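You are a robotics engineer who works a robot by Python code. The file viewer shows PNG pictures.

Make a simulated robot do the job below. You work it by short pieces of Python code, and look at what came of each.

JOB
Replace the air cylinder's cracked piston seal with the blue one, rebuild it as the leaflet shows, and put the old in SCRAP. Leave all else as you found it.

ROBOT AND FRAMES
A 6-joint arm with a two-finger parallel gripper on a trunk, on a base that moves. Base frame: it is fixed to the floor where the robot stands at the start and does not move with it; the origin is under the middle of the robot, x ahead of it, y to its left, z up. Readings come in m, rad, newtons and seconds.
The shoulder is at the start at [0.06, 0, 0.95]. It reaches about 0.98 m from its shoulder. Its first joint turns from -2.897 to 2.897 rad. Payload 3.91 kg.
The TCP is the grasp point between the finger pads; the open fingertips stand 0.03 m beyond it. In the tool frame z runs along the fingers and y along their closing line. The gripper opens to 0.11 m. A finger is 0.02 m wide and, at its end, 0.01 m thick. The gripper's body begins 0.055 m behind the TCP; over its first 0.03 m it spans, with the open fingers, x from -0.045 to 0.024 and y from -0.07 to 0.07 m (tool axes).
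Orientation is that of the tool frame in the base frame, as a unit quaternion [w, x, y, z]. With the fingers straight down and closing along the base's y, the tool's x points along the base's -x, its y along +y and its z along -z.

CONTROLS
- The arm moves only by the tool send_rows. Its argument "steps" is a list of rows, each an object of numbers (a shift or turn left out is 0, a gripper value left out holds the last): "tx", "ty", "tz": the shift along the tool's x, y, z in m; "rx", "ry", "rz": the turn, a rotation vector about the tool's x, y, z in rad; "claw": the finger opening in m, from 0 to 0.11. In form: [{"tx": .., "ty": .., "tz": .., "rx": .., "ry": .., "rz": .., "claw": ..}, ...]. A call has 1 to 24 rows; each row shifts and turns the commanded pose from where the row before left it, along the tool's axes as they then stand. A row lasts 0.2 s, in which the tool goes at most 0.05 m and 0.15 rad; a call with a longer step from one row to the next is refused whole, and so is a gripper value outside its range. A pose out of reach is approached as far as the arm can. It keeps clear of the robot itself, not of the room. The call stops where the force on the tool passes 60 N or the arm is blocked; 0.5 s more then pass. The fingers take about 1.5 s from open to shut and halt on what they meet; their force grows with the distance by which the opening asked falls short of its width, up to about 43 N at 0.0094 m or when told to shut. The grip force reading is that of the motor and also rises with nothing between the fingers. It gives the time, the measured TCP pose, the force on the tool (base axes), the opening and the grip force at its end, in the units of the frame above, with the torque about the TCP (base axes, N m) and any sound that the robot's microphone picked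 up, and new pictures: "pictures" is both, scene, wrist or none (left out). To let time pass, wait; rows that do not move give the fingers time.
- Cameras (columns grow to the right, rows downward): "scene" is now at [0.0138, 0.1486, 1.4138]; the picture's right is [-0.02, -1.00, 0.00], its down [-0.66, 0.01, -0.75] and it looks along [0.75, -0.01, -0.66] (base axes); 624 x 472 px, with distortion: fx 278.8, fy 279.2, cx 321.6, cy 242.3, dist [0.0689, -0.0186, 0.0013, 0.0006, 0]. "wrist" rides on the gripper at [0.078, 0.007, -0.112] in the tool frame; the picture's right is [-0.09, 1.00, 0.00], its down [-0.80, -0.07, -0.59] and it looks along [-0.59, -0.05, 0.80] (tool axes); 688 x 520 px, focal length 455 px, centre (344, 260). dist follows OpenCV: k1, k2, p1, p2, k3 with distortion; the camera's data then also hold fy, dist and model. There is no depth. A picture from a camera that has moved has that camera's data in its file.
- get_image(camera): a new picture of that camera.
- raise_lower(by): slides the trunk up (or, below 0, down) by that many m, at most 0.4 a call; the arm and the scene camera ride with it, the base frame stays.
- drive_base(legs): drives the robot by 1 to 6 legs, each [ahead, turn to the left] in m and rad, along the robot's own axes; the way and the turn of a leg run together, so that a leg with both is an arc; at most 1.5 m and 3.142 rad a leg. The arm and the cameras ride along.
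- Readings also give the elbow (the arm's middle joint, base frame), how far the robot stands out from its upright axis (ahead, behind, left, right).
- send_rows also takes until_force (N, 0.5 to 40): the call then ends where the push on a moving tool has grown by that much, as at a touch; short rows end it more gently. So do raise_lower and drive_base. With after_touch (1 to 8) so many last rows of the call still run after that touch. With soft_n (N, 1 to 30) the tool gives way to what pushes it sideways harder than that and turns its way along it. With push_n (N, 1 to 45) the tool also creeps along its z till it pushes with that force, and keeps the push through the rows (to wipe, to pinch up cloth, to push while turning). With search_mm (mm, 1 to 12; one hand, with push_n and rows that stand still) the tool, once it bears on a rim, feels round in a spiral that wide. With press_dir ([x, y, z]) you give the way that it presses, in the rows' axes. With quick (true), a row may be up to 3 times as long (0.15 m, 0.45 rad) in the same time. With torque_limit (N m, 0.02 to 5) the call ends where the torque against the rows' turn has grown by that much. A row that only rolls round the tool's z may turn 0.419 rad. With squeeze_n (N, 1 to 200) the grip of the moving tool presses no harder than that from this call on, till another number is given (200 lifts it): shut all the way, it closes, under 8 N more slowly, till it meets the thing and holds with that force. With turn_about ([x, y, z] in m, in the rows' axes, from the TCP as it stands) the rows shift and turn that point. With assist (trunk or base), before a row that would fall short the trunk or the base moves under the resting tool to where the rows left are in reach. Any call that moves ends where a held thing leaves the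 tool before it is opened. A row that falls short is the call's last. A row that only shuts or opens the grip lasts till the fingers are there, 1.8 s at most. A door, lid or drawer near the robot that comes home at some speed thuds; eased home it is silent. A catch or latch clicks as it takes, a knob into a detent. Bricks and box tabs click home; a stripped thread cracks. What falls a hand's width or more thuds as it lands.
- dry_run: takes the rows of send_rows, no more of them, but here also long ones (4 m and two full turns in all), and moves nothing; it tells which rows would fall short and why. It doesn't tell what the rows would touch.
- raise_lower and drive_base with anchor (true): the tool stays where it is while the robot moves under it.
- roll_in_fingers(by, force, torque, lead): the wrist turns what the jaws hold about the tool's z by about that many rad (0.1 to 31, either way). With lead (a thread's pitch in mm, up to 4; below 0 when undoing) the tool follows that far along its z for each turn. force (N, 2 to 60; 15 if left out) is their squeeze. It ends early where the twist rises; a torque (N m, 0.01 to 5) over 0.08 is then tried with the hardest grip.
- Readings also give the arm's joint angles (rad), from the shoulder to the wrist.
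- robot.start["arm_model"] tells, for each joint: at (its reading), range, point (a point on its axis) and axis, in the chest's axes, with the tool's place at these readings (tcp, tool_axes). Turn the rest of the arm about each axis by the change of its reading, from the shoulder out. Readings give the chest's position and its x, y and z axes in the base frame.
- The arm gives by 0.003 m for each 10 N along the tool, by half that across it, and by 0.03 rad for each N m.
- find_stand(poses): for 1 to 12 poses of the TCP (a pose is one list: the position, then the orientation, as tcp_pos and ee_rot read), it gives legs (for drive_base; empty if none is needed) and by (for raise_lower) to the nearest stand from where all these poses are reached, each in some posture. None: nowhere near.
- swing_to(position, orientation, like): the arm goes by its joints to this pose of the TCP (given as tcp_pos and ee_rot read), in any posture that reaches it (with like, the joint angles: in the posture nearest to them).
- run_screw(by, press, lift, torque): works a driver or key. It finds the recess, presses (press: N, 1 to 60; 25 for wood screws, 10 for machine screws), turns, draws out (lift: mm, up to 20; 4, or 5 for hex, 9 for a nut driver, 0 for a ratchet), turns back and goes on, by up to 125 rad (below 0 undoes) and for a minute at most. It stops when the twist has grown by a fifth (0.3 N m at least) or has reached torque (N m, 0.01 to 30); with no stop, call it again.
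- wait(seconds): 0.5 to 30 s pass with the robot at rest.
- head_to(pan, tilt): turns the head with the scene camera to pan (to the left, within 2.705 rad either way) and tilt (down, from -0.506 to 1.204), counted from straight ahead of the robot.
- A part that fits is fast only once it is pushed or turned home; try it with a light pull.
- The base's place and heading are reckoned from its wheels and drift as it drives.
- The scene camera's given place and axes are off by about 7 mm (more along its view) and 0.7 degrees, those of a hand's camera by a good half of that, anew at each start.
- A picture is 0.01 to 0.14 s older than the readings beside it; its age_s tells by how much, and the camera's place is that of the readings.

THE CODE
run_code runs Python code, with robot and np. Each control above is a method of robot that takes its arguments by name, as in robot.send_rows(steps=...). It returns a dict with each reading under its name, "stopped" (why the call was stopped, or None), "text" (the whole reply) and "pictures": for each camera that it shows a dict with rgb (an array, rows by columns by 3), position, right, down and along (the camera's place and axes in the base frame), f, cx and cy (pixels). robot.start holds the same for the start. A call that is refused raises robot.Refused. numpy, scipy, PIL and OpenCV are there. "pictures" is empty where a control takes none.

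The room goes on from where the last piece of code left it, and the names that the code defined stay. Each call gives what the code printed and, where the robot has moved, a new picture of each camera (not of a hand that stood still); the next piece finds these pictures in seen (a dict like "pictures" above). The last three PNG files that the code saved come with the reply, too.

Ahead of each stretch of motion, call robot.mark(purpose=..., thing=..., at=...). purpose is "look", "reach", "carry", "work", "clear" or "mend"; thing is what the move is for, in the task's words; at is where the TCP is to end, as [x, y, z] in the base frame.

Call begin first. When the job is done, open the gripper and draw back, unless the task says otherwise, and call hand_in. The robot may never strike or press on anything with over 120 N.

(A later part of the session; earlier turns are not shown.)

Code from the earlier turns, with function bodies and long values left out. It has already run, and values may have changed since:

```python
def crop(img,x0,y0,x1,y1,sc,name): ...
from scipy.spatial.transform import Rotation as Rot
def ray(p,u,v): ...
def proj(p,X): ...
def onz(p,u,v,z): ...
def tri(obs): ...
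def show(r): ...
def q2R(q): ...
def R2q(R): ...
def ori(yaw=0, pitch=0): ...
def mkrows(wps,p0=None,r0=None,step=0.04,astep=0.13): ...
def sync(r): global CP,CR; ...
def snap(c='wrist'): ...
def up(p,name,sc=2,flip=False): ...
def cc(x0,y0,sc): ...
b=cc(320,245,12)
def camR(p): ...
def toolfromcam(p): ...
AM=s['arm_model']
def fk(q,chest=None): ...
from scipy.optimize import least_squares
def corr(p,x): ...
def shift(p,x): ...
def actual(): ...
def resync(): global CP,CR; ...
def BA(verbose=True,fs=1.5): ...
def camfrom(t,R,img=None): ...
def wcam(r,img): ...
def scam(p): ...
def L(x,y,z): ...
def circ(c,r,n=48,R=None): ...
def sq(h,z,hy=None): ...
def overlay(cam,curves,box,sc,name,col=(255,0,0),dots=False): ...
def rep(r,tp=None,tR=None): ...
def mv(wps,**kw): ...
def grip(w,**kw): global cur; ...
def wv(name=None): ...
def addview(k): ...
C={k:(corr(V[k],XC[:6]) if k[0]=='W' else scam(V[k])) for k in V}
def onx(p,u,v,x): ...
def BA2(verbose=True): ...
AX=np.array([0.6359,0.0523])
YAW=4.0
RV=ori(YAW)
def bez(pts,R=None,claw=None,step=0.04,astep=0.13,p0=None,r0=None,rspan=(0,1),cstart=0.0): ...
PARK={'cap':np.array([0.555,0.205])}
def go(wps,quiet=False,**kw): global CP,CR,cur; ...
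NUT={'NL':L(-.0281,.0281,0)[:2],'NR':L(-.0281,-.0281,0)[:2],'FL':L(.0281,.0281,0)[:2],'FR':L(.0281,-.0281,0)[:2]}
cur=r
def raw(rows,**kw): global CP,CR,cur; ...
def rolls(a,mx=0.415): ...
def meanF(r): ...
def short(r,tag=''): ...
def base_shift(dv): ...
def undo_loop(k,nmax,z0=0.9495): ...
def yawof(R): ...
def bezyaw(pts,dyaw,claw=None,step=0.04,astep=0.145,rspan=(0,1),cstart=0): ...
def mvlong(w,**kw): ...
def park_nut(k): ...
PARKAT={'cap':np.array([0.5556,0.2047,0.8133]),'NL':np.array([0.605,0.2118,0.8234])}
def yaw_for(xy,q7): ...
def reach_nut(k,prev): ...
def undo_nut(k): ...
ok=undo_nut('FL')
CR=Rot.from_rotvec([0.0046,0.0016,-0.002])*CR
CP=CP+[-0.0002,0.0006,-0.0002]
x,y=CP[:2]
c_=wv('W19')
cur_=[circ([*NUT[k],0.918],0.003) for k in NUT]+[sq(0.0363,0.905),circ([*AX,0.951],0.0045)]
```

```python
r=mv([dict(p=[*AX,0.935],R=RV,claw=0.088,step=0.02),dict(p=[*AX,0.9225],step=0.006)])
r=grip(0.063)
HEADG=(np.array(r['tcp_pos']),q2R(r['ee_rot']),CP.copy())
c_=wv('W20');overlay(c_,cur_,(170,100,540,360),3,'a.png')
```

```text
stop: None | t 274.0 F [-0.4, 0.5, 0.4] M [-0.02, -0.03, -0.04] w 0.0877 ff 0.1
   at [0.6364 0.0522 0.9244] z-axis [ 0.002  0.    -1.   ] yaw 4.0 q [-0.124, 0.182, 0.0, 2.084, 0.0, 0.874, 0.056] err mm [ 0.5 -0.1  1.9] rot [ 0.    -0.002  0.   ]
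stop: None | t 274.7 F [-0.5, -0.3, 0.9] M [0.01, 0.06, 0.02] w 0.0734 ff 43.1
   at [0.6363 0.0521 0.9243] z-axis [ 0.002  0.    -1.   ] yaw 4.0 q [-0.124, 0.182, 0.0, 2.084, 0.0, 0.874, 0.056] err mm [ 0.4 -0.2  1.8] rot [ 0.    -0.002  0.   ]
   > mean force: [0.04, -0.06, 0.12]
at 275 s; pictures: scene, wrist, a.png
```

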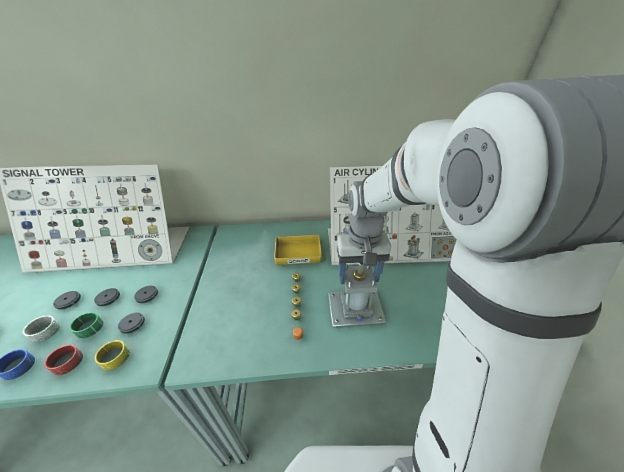

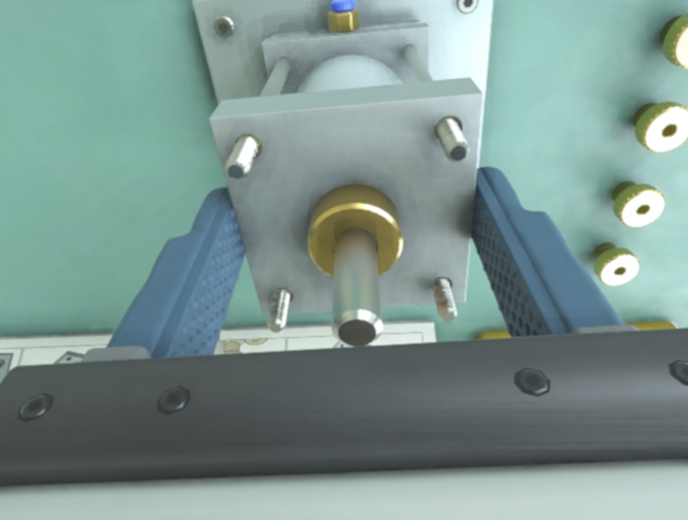

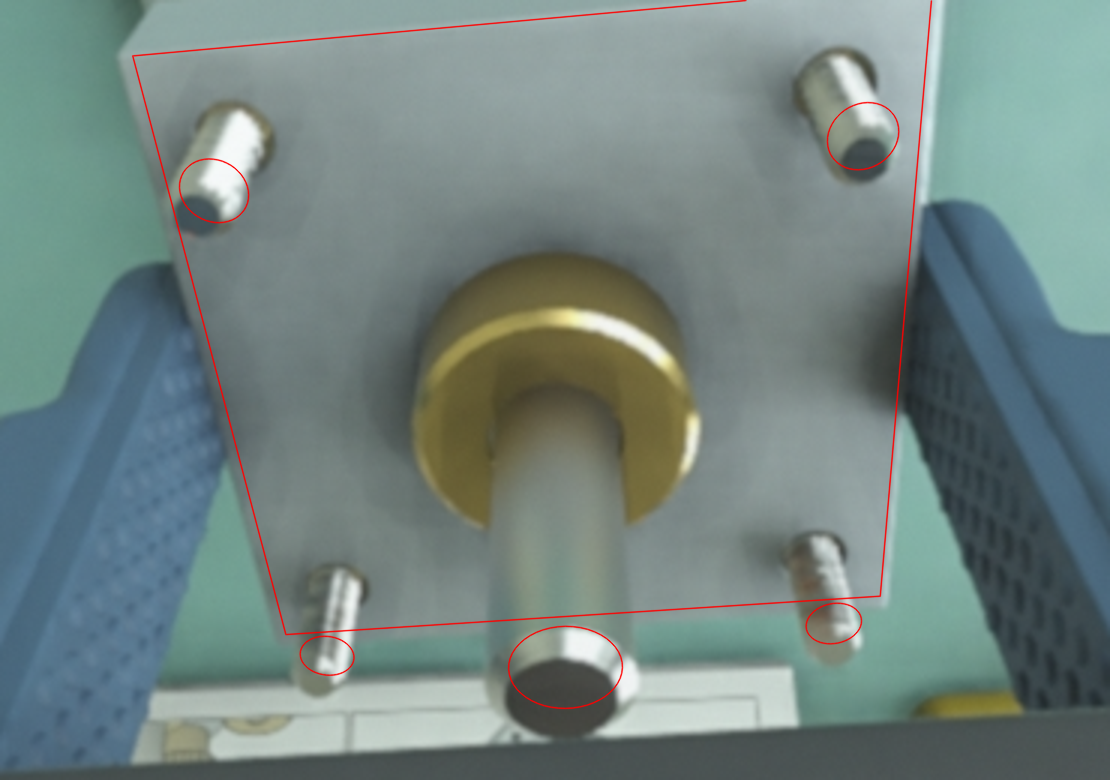

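```python
robot.mark(purpose='carry',thing='cylinder head',at=[0.60,0.32,0.816])
r=mv([dict(p=[*AX,0.9575],step=0.005)],until_force=15)
c_=wv('W21');crop(snap('scene')['rgb'],320,235,400,325,12,'b.png')
```

```text
stop: None | t 276.5 F [0.6, -0.2, -2.5] M [0.05, 0.0, -0.03] w 0.0733 ff 43.4
   at [0.636  0.0528 0.9583] z-axis [ 0.002  0.    -1.   ] yaw 4.0 q [-0.126, 0.133, 0.0, 2.039, 0.0, 0.969, 0.058] err mm [0.1 0.5 0.8] rot [ 0.    -0.002  0.   ]
at 277 s; pictures: scene, wrist, b.png
```

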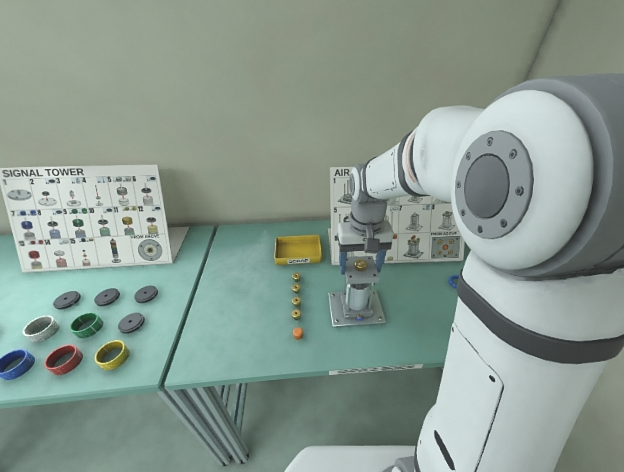

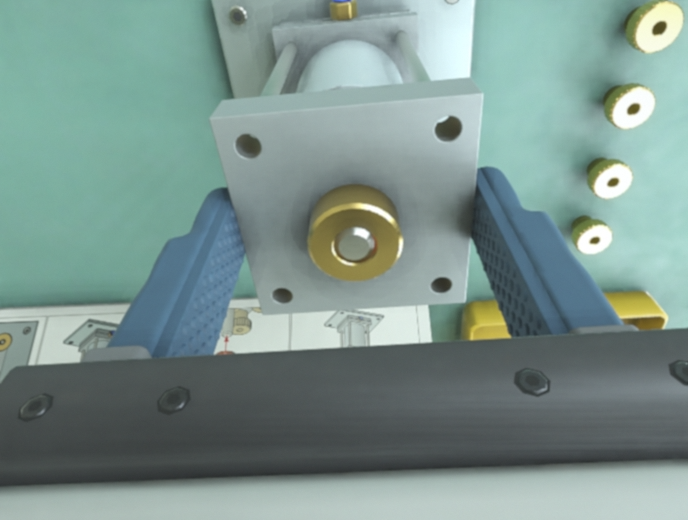

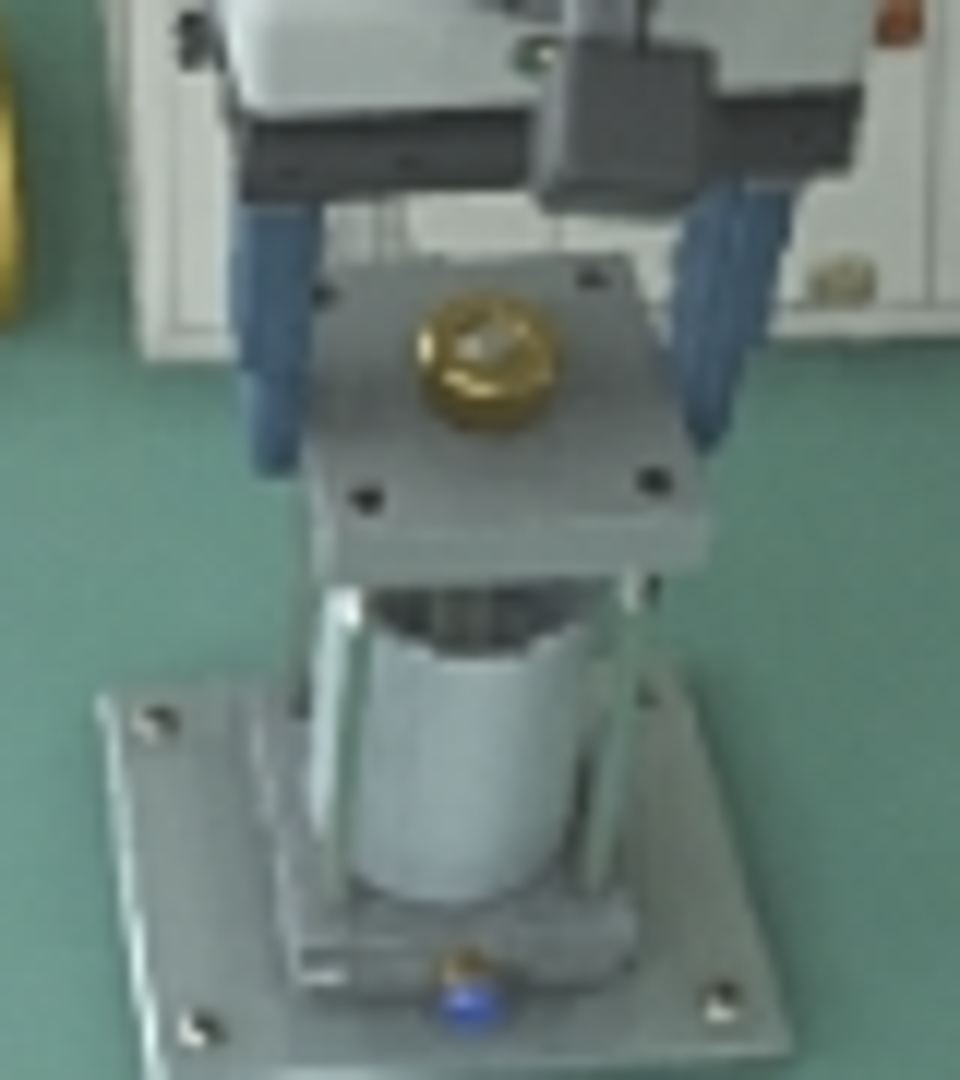

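```python
r=mv([dict(p=[*AX,1.0],step=0.007)],until_force=10)
if not r['stopped']:
    x,y=PARK['head']=np.array([0.59,0.32])
    r=mvlong(bez([[*AX,1.06],[x,y,1.06],[x,y,0.92],[x,y,0.828]],RV))
    r=mv([dict(p=[x,y,0.806],step=0.002)],until_force=4)
    PARKAT['head']=np.array(r['tcp_pos']);HEADP=CP.copy()
c_=wv('W22')
```

```text
stop: None | t 278.6 F [0.4, 0.8, -2.6] M [0.01, -0.01, 0.01] w 0.0733 ff 43.0
   at [0.6345 0.0521 1.002 ] z-axis [ 0.002  0.    -1.   ] yaw 4.0 q [-0.126, 0.084, 0.0, 1.97, 0.0, 1.086, 0.058] err mm [-1.4 -0.2  2. ] rot [ 0.    -0.002  0.   ]
stop: None | t 281.2 F [-1.4, -0.5, -1.5] M [0.0, 0.01, 0.0] w 0.0733 ff 42.3
   at [0.5883 0.3205 0.8274] z-axis [ 0.002  0.    -1.   ] yaw 4.0 q [-0.716, 0.478, 0.0, 1.951, -0.002, 0.71, 0.648] err mm [-1.7  0.5 -0.6] rot [ 0.    -0.002  0.   ]
stop: stopped in row 8: the force on the tool changed by as much as was asked; the commanded pose now lies on the row's line, as far along as the tool got | t 283.3 F [0.5, -0.3, -1.7] M [0.02, 0.02, -0.02] w 0.0733 ff 43.1
   at [0.5906 0.3208 0.8173] z-axis [ 0.002  0.    -1.   ] yaw 4.0 q [-0.716, 0.496, 0.0, 1.957, -0.002, 0.689, 0.649] err mm [ 0.6  0.8 11.3] rot [ 0.    -0.002  0.   ]
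at 283 s; pictures: scene, wrist
```

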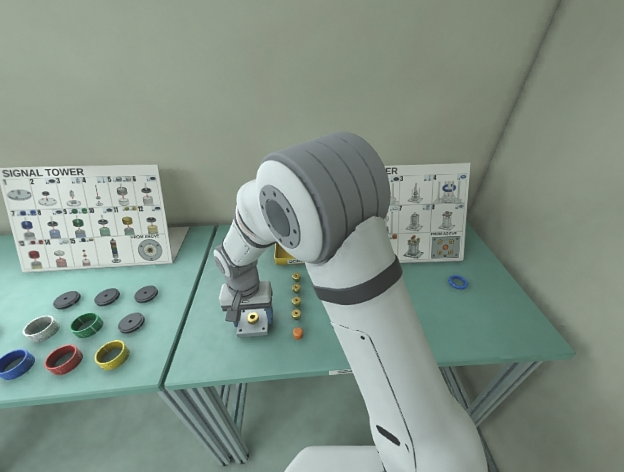

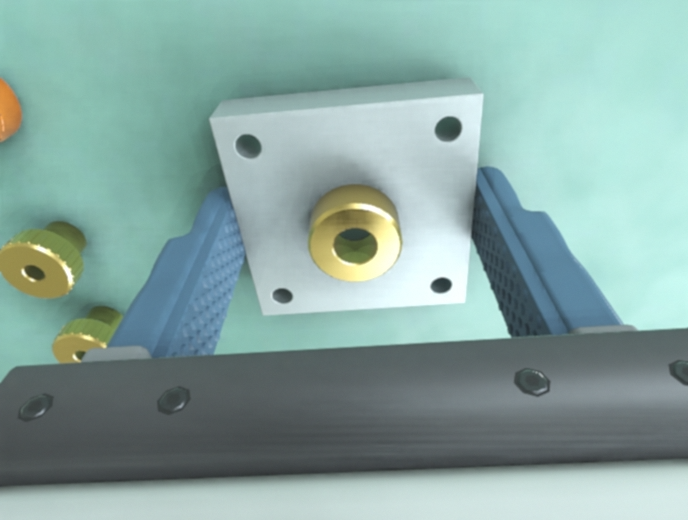

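```python
x,y=CP[:2]
robot.mark(purpose='clear',thing='cylinder head',at=[x,y,0.86])
r=grip(0.086)
robot.mark(purpose='reach',thing='barrel',at=[*AX,0.906])
r=mvlong(bez([[x,y,0.98],[x,y,1.06],[*AX,1.08],[*AX,0.975]],RV,claw=0.074,cstart=0.3))
c_=wv('W23')
cur_=[circ([*NUT[k],0.922],0.0018) for k in NUT]+[circ([*AX,0.9535],0.0045),circ([*AX,0.891],0.028),circ([*AX,0.891],0.025)]
overlay(c_,cur_,(220,20,480,280),4,'a.png')
```

```text
stop: None | t 283.9 F [-0.3, -0.1, -0.7] M [0.01, 0.01, -0.02] w 0.0863 ff 0.0
   at [0.5907 0.3209 0.8172] z-axis [ 0.002  0.    -1.   ] yaw 4.0 q [-0.716, 0.496, 0.0, 1.957, -0.002, 0.688, 0.648] err mm [ 0.7  0.9 -0.1] rot [ 0.    -0.002  0.   ]
   > mean force: [-0.12, -0.24, -0.66]
stop: None | t 286.8 F [0.7, -0.2, 0.1] M [0.01, -0.02, 0.0] w 0.0745 ff 0.2
   at [0.6316 0.0517 0.9763] z-axis [ 0.002  0.    -1.   ] yaw 4.0 q [-0.126, 0.105, 0.0, 2.019, 0.0, 1.018, 0.056] err mm [-4.3 -0.6  1.3] rot [ 0.    -0.002  0.   ]
at 287 s; pictures: scene, wrist, a.png
```

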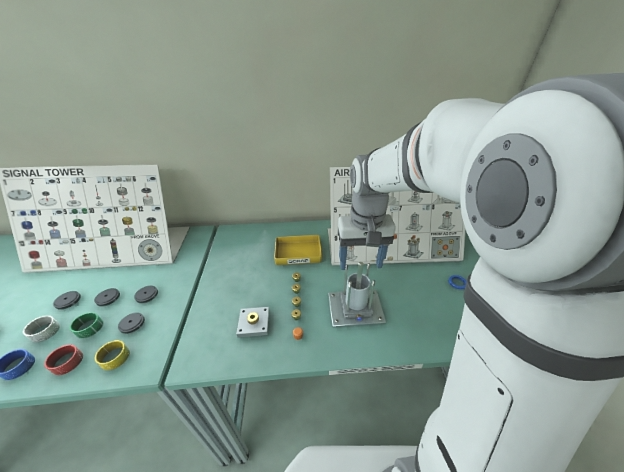

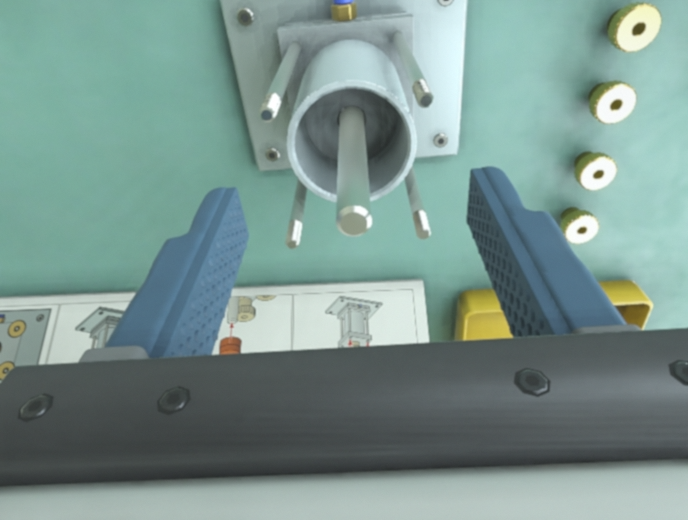

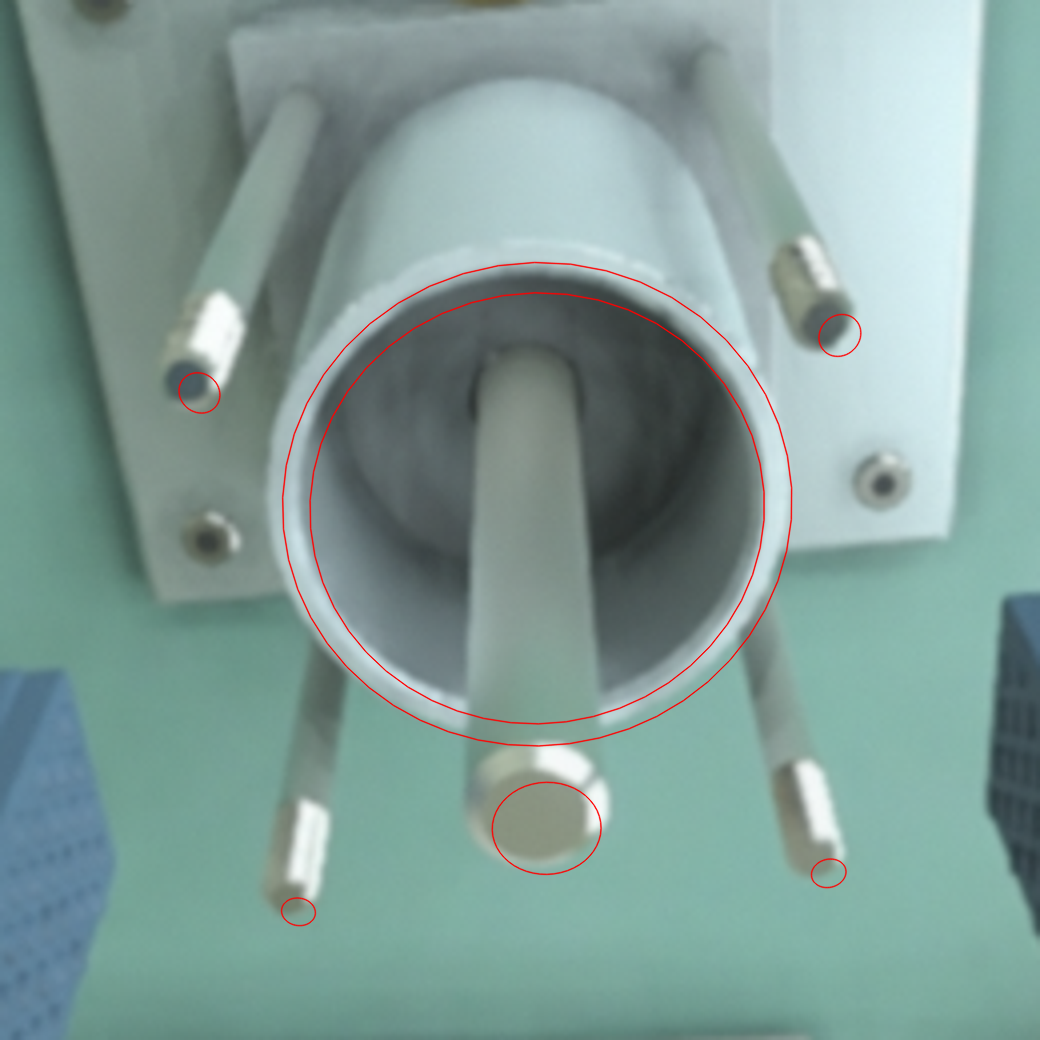

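```python
r=mv([dict(p=[*AX,0.925],R=RV,claw=0.07,step=0.02),dict(p=[*AX,0.906],step=0.006)],until_force=None) if False else mv([dict(p=[*AX,0.925],R=RV,claw=0.07,step=0.02),dict(p=[*AX,0.906],step=0.006)])
r=grip(0.049)
BARG=(np.array(r['tcp_pos']),q2R(r['ee_rot']),CP.copy())
c_=wv('W24');overlay(c_,cur_,(190,60,520,360),3,'a.png')
```

```text
stop: None | t 288.6 F [0.9, -0.8, -0.7] M [0.0, -0.05, -0.02] w 0.0704 ff 0.0
   at [0.6346 0.0529 0.9059] z-axis [ 0.002  0.    -1.   ] yaw 4.0 q [-0.126, 0.204, 0.0, 2.112, -0.002, 0.824, 0.058] err mm [-1.3  0.6 -0.1] rot [ 0.    -0.002  0.   ]
stop: None | t 289.5 F [0.2, -0.6, 0.5] M [0.0, -0.01, -0.01] w 0.057 ff 34.1
   at [0.6353 0.0531 0.9065] z-axis [ 0.002  0.    -1.   ] yaw 4.1 q [-0.126, 0.204, 0.0, 2.11, 0.0, 0.826, 0.056] err mm [-0.6  0.8  0.5] rot [ 0.    -0.002  0.002]
   > mean force: [0.35, 0.01, 0.24]
at 290 s; pictures: scene, wrist, a.png
```

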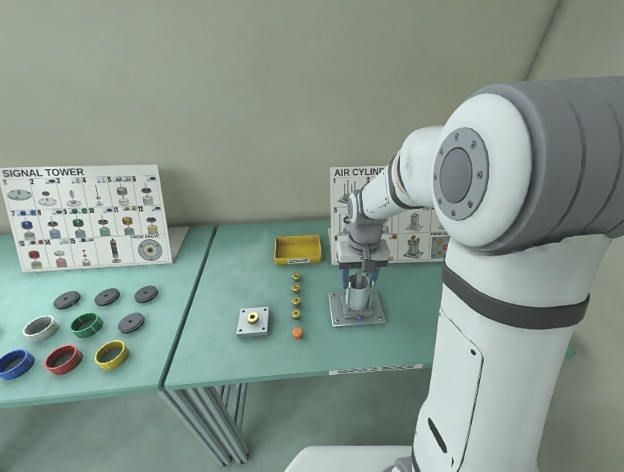

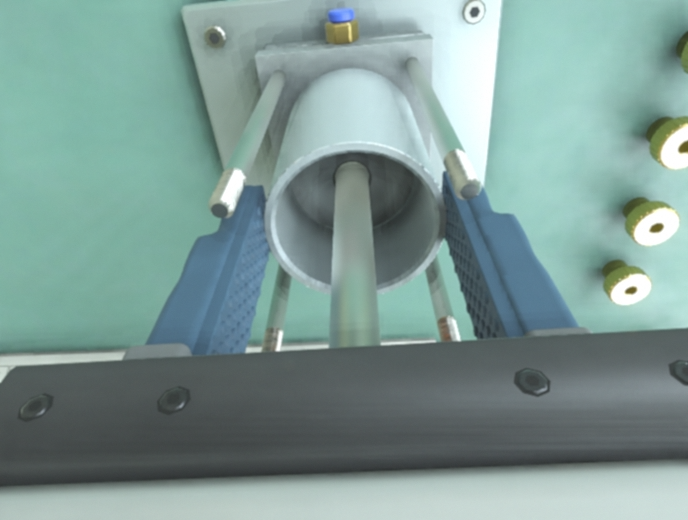

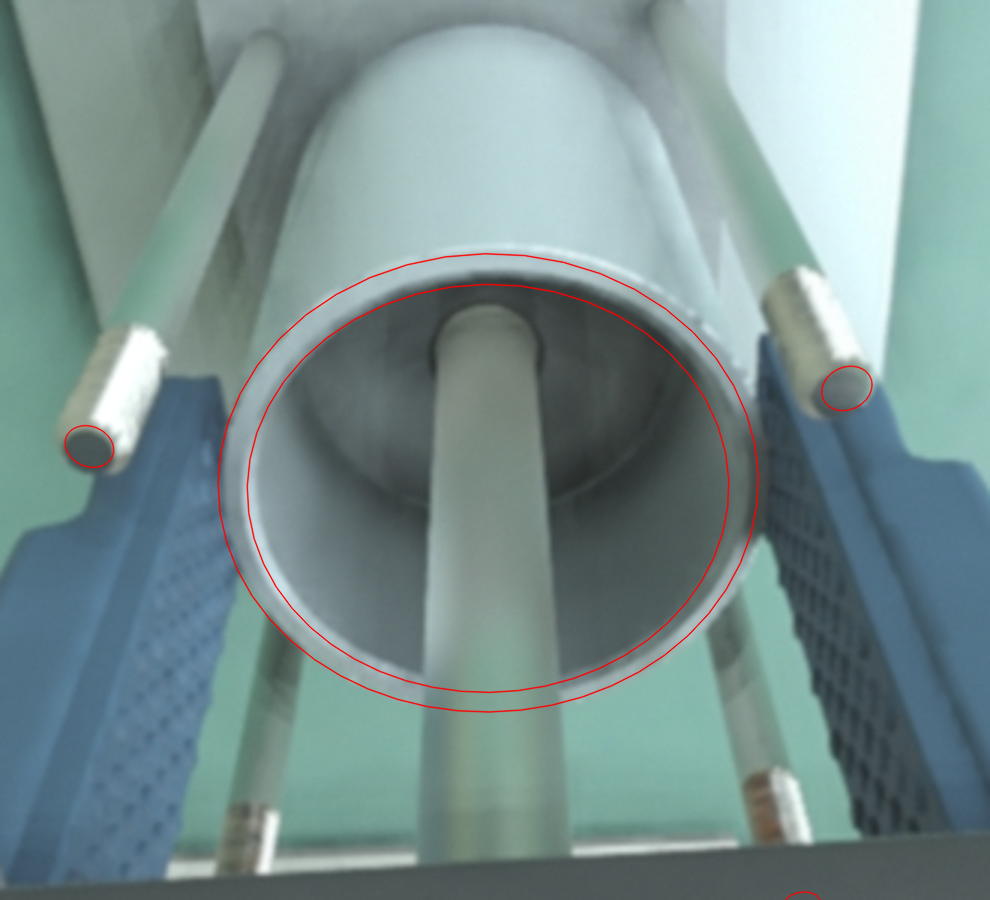

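```python
robot.mark(purpose='carry',thing='barrel',at=[0.70,0.325,0.876])
r=mv([dict(p=[*AX,0.961],step=0.005)],until_force=15)
c_=wv('W25');crop(c_['rgb'],230,0,480,300,3.5,'a.png');crop(snap('scene')['rgb'],320,245,400,335,12,'b.png')
```

```text
stop: None | t 292.1 F [0.0, -0.2, -1.3] M [-0.01, 0.02, 0.03] w 0.057 ff 34.4
   at [0.634  0.0523 0.9605] z-axis [ 0.002  0.    -1.   ] yaw 4.1 q [-0.124, 0.127, 0.0, 2.04, 0.0, 0.972, 0.054] err mm [-1.9  0.  -0.5] rot [ 0.    -0.002  0.002]
at 292 s; pictures: scene, wrist, a.png, b.png
```

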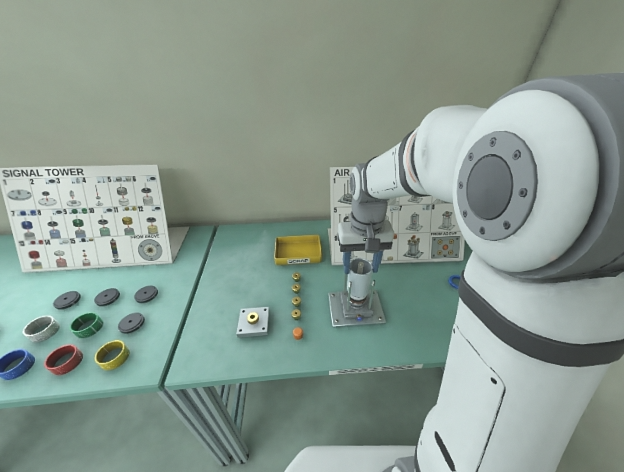

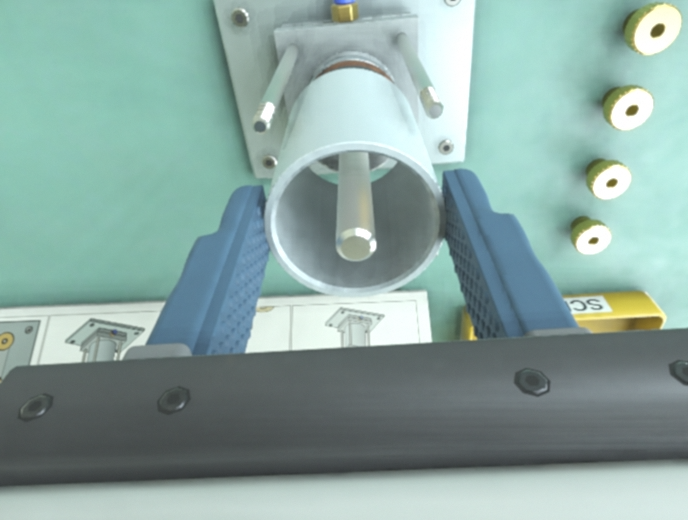

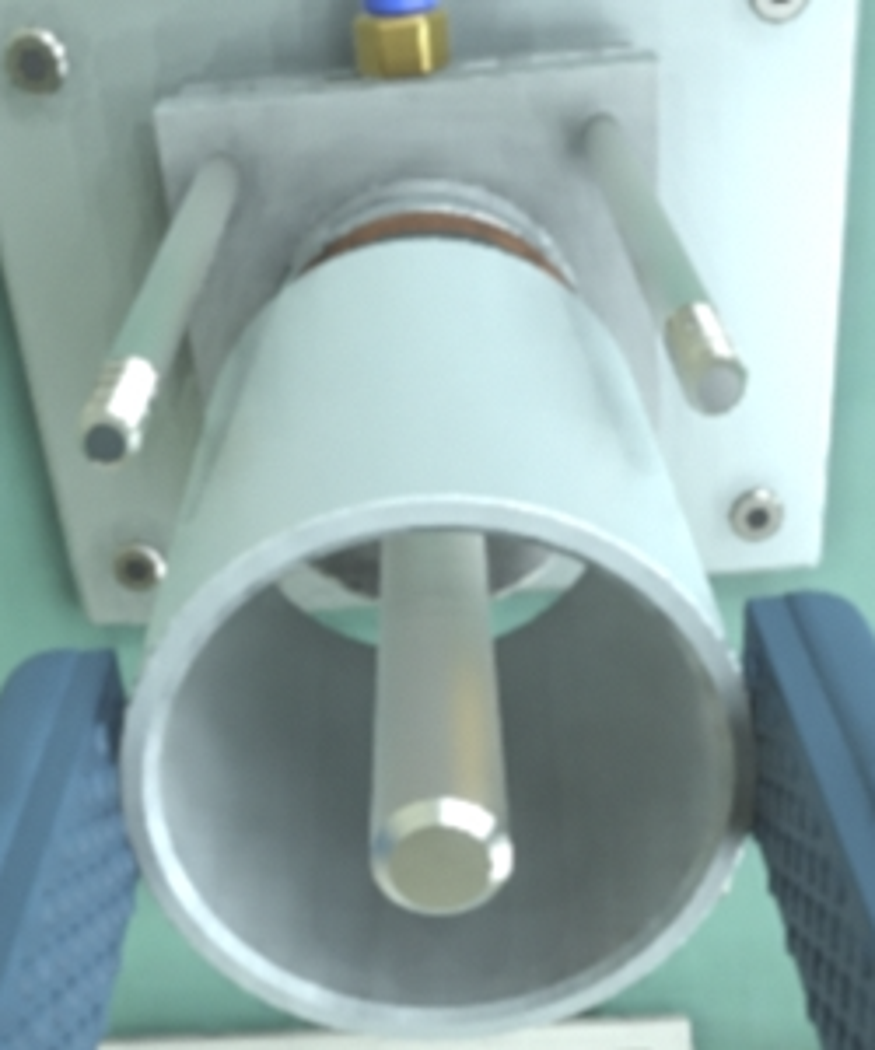

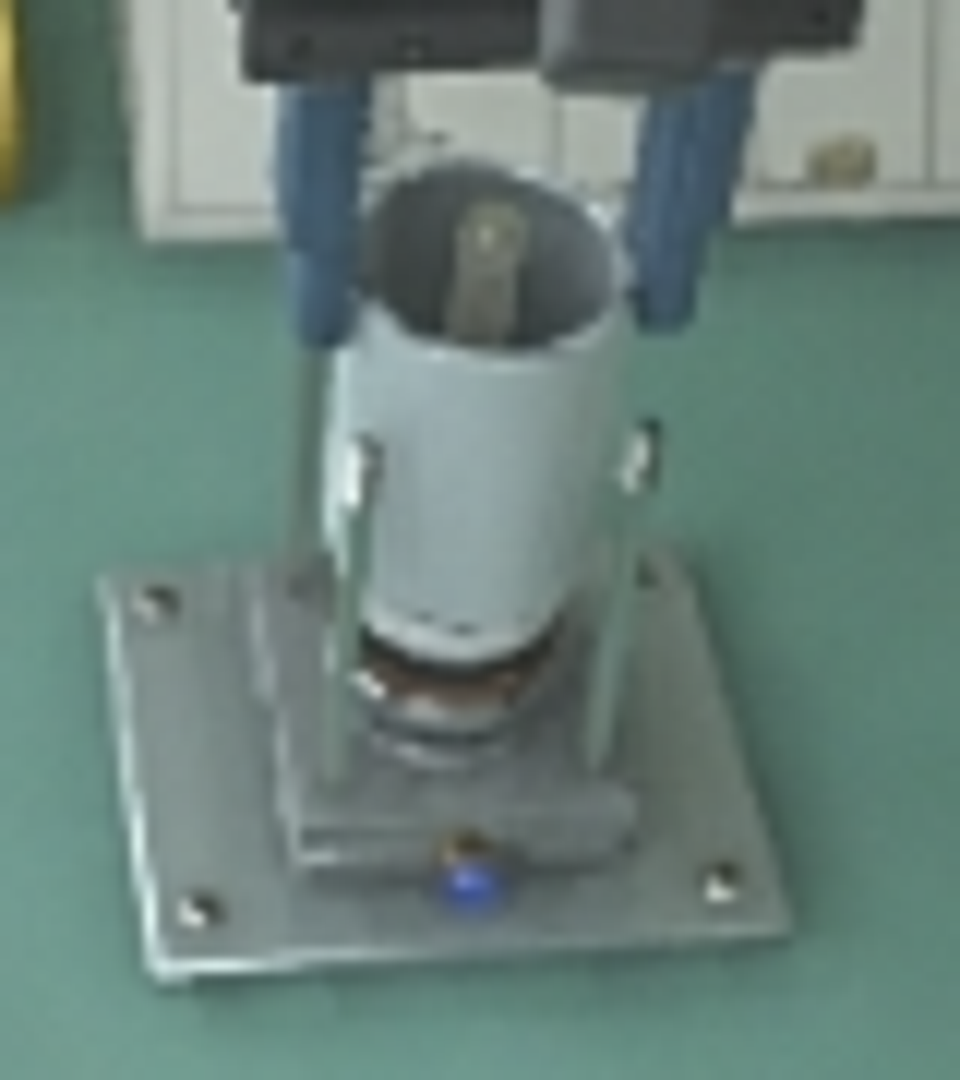

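```python
r=mv([dict(p=[*AX,1.066],step=0.02)])
c_=wv('W26');crop(c_['rgb'],250,0,450,200,5,'a.png');S26=scam(snap('scene'));crop(S26['rgb'],320,245,400,335,12,'b.png')
x,y=PARK['barrel']=np.array([0.70,0.325])
r=mvlong(bez([[*AX,1.11],[x,y,1.11],[x,y,0.98],[x,y,0.887]],RV))
r=mv([dict(p=[x,y,0.868],step=0.002)],until_force=4)
PARKAT['barrel']=np.array(r['tcp_pos']);BARP=CP.copy()
c_=wv('W27')
```

```text
stop: None | t 293.8 F [0.0, -0.2, -1.9] M [-0.01, -0.02, -0.02] w 0.057 ff 34.3
   at [0.6364 0.0524 1.0649] z-axis [ 0.002  0.    -1.   ] yaw 4.1 q [-0.126, 0.038, 0.0, 1.847, 0.0, 1.255, 0.056] err mm [ 0.5  0.1 -1.1] rot [ 0.    -0.002  0.002]
stop: None | t 296.5 F [0.0, -0.6, -0.9] M [0.0, 0.0, 0.03] w 0.057 ff 34.1
   at [0.702  0.3254 0.8854] z-axis [ 0.002  0.    -1.   ] yaw 4.1 q [-0.595, 0.576, 0.0, 1.581, -0.002, 0.981, 0.525] err mm [ 2.   0.4 -1.6] rot [ 0.    -0.002  0.002]
stop: stopped in row 8: the force on the tool changed by as much as was asked; the commanded pose now lies on the row's line, as far along as the tool got | t 298.5 F [-0.6, 0.2, -1.5] M [-0.02, 0.01, -0.01] w 0.057 ff 33.9
   at [0.6999 0.3251 0.8751] z-axis [ 0.002  0.    -1.   ] yaw 4.1 q [-0.597, 0.586, 0.0, 1.593, -0.002, 0.962, 0.527] err mm [-0.1  0.1  7.1] rot [ 0.    -0.002  0.002]
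at 298 s; pictures: scene, wrist, a.png, b.png
```

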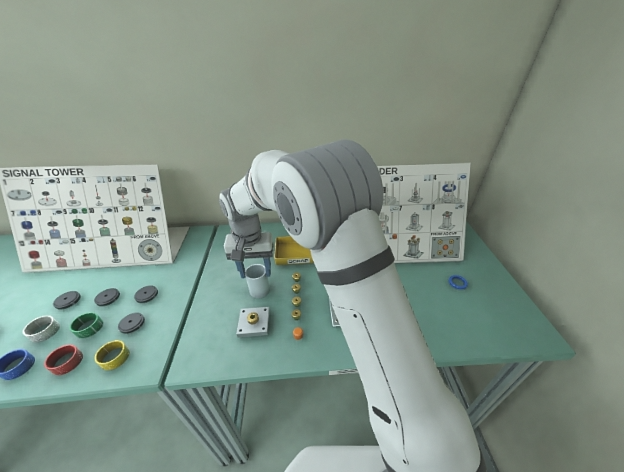

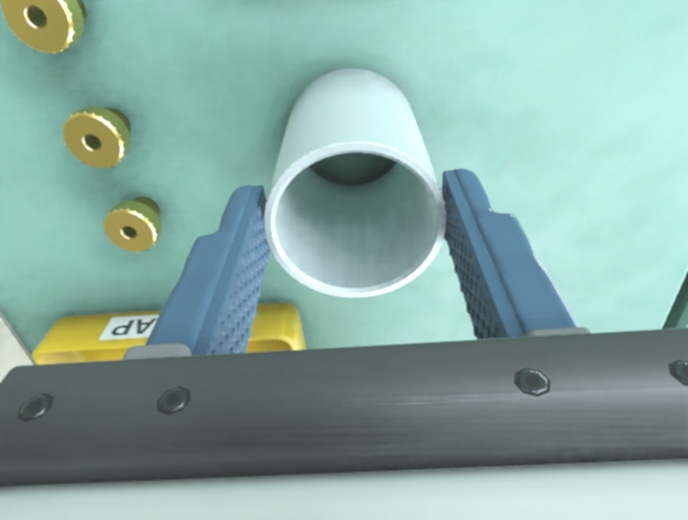

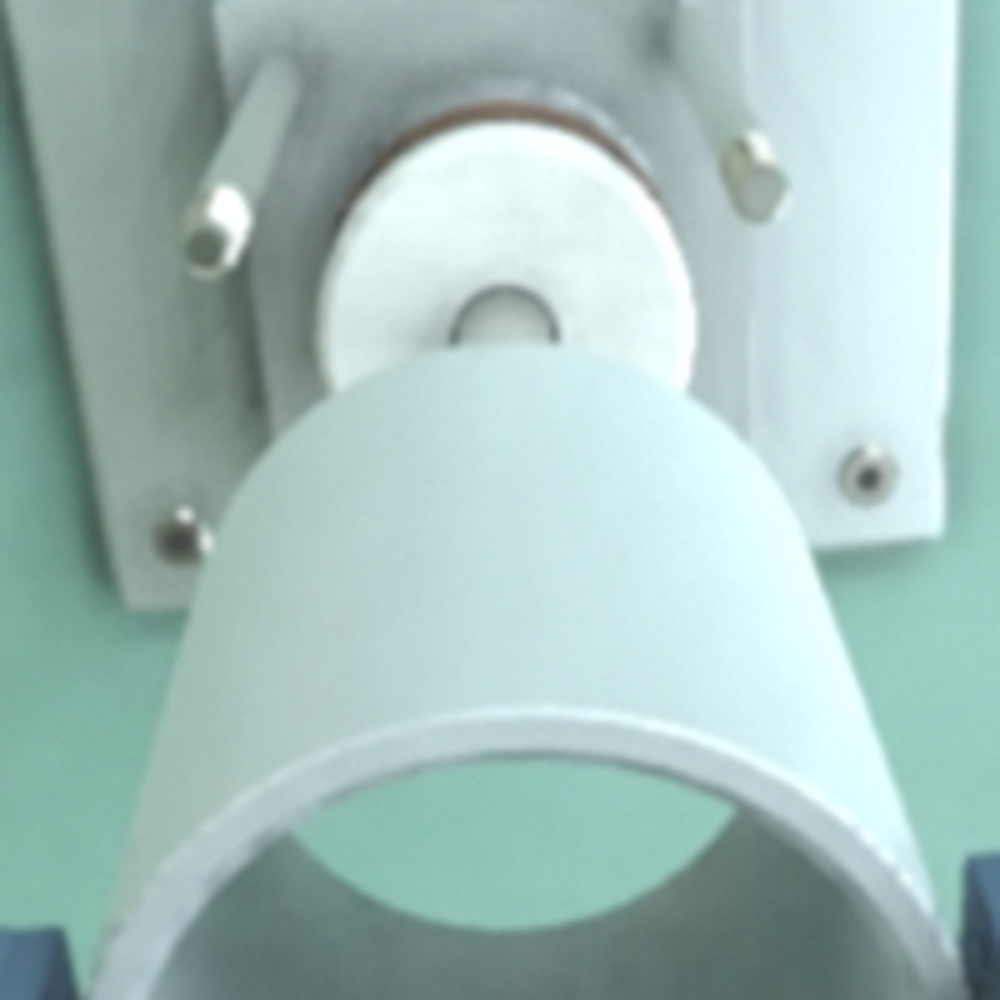

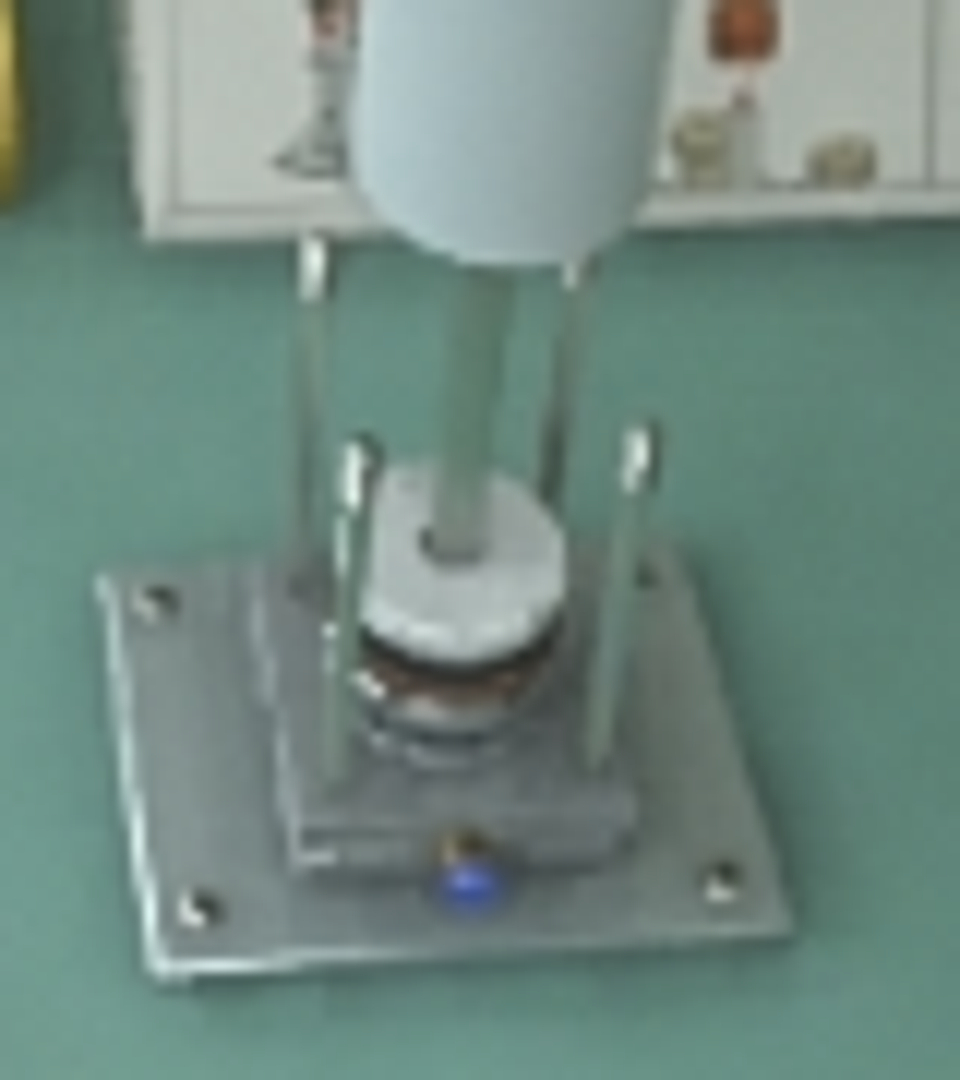

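```python
f=cc(250,0,5)
for z in(0.845,0.85,0.855,0.86):
    pts=np.array([onz(C['W26'],*f(*uv),z) for uv in[(318,325),(696,320),(505,122),(370,190),(640,180)]])
    so=least_squares(lambda x:np.hypot(pts[:,0]-x[0],pts[:,1]-x[1])-x[2],[.63,.05,.025]);print(z,so.x)
print('hole',tri([(C['W26'],*f(503,337)),(S26,*b(455,540))]))
cur_=[circ([*AX,0.853],0.0245),circ([*AX,0.847],0.0245),circ([*AX,0.840],0.0245),circ([*AX,0.832],0.0245),circ([*AX,0.824],0.0245),circ([*AX,0.814],0.025),sq(0.037,0.81),circ([*AX,0.853],0.007)]
overlay(S26,cur_,(335,270,385,325),18,'a.png',dots=True)
overlay(C['W26'],cur_,(290,0,420,130),8,'b.png',dots=True)
overlay(C['W25'],cur_,(290,20,420,110),8,'c.png',dots=True)
```

```text
0.845 [0.6378 0.0529 0.0254]
0.85 [0.6366 0.0529 0.0251]
0.855 [0.6354 0.0529 0.0247]
0.86 [0.6342 0.0528 0.0243]
hole (array([0.6353, 0.0523, 0.8573]), [array([0., 0.]), array([0., 0.])])
at 298 s; pictures: a.png, b.png, c.png
```

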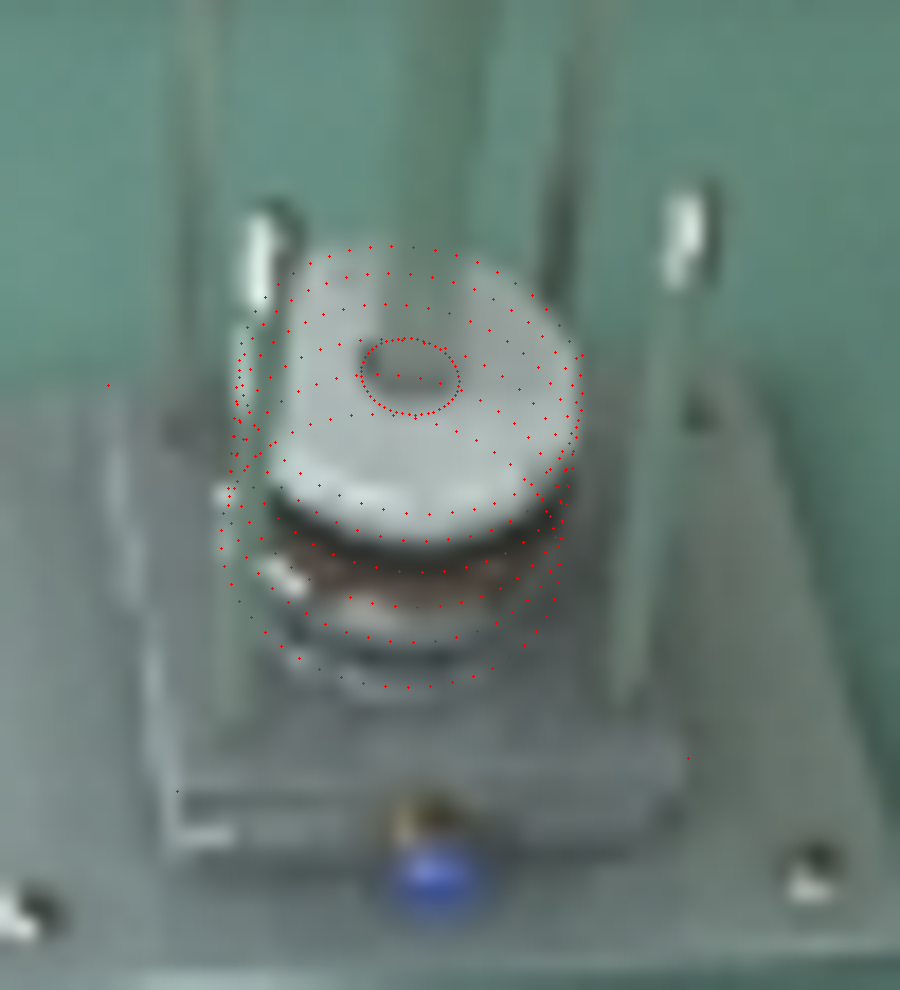

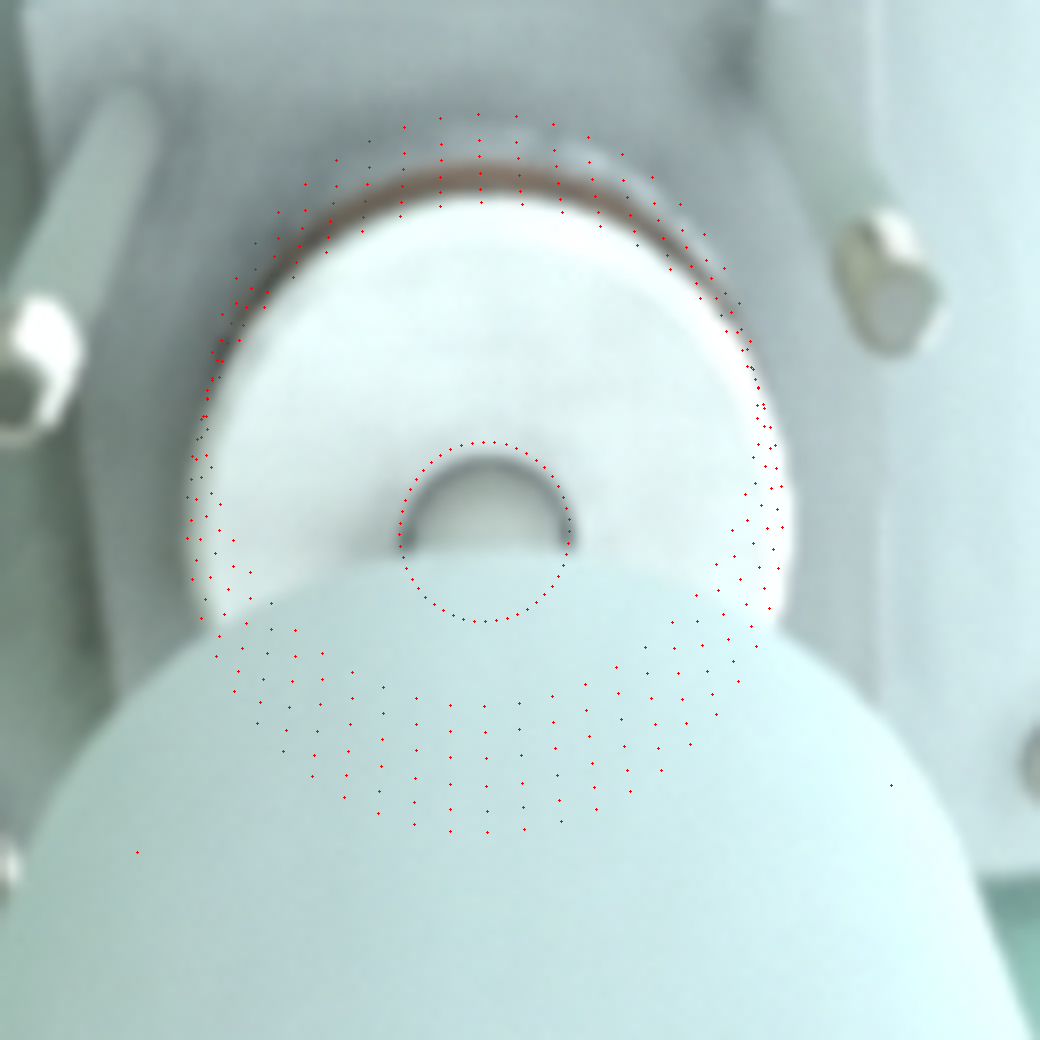

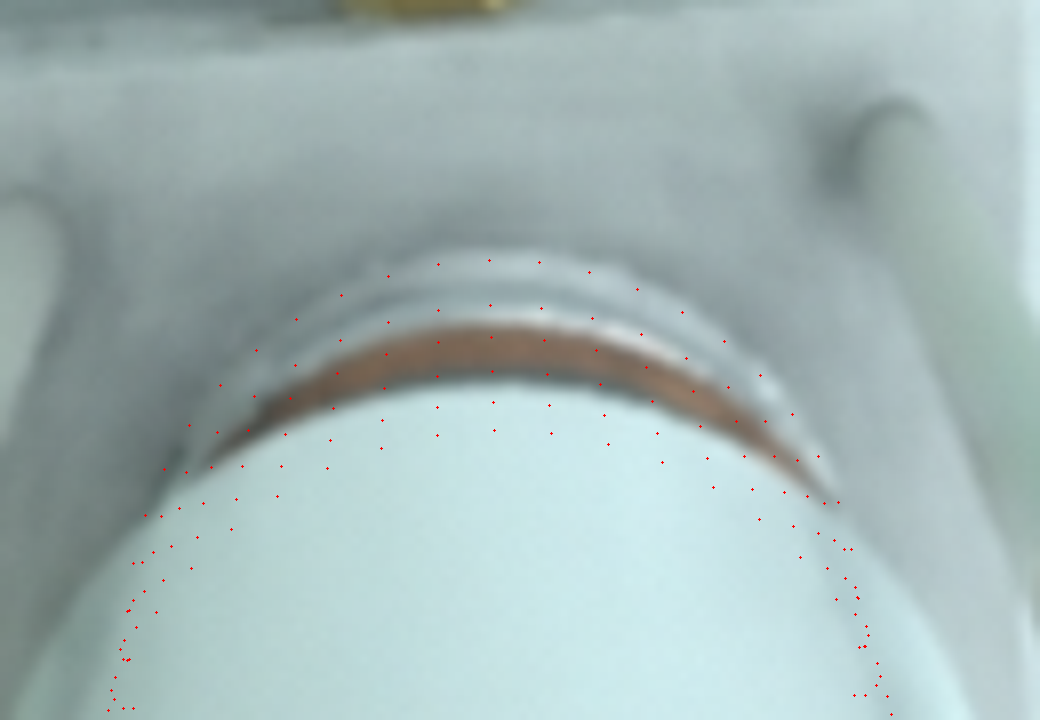

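```python
CH=np.array([0.1613,0.0004,0.9495])
def ik(p,R,q0):
    idx=[0,1,3,4,5,6]
    def f_(x):
        q=np.zeros(7);q[idx]=x;P,Rf=fk(q);return np.r_[(P+CH-p)*5,(Rf*R.inv()).as_rotvec()]
    so=least_squares(f_,np.array(q0)[idx]);q=np.zeros(7);q[idx]=so.x;return q,np.abs(so.fun).max()
TH=57;HD=YAW+45
RT=ori(HD-180,-TH)
print('z',RT.apply([0,0,1]),'x',RT.apply([1,0,0]),'y',RT.apply([0,1,0]))
CORNER=np.array([-0.01,0,0.03])
HV=np.array([np.cos(np.radians(HD)),np.sin(np.radians(HD)),0])
def tcp_for(c,R=None):
    R=RT if R is None else R
    return np.array(c)-R.apply(CORNER)
for nm,c0 in dict(seal=[*AX,0.833],top=[*AX,0.98],park=[0.66,-0.11,0.781],park2=[0.73,-0.13,0.781],blue=[0.7244,-0.258,0.781]).items():
    for q0 in ([0.3,0.1,0,2.4,-1.4,0.8,2.5],[0.3,0.1,0,2.4,1.4,0.8,0.5],[0.3,0.1,0,2.4,1.4,-0.8,0.5]):
        q,er=ik(tcp_for(c0),RT,q0);print(nm,np.round(q,2),round(er,4))
print(AM['range'])
```

```text
z [ 0.5502  0.633  -0.5446] x [0.3573 0.411  0.8387] y [ 0.7547 -0.6561  0.    ]
seal [0.31 0.33 0.   2.53 1.79 0.91 0.32] 0.0
seal [0.31 0.33 0.   2.53 1.79 0.91 0.32] 0.0
seal [0.31 0.33 0.   2.53 1.79 0.91 0.32] 0.0
top [ 0.31 -0.06  0.    2.41  1.38  0.9   0.97] 0.0
top [ 0.31 -0.06  0.    2.41  1.38  0.9   0.97] 0.0
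top [ 0.31 -0.06  0.    2.41  1.38  0.9   0.97] 0.0
park [ 0.68  0.6   0.    2.24 -1.73 -1.02  3.5 ] 0.0
park [0.68 0.6  0.   2.24 1.41 1.02 0.36] 0.0
park [0.68 0.6  0.   2.24 1.41 1.02 0.36] 0.0
park2 [ 0.62  0.68  0.    2.03 -1.76 -1.02  3.66] 0.0
park2 [0.62 0.68 0.   2.03 1.38 1.02 0.52] 0.0
park2 [0.62 0.68 0.   2.03 1.38 1.02 0.52] 0.0
blue [ 0.82  0.8   0.    1.75 -2.   -1.16  3.8 ] 0.0
blue [0.82 0.8  0.   1.75 1.15 1.16 0.66] 0.0
blue [0.82 0.8  0.   1.75 1.15 1.16 0.66] 0.0
[[-2.86234, 2.86234], [-1.46608, 2.05949], [0.0, 0.0], [0.03491, 2.56563], [-2.86234, 2.86234], [-2.00713, 2.00713], [-3.00197, 3.00197]]
at 298 s; pictures: none, as the robot has not moved
```

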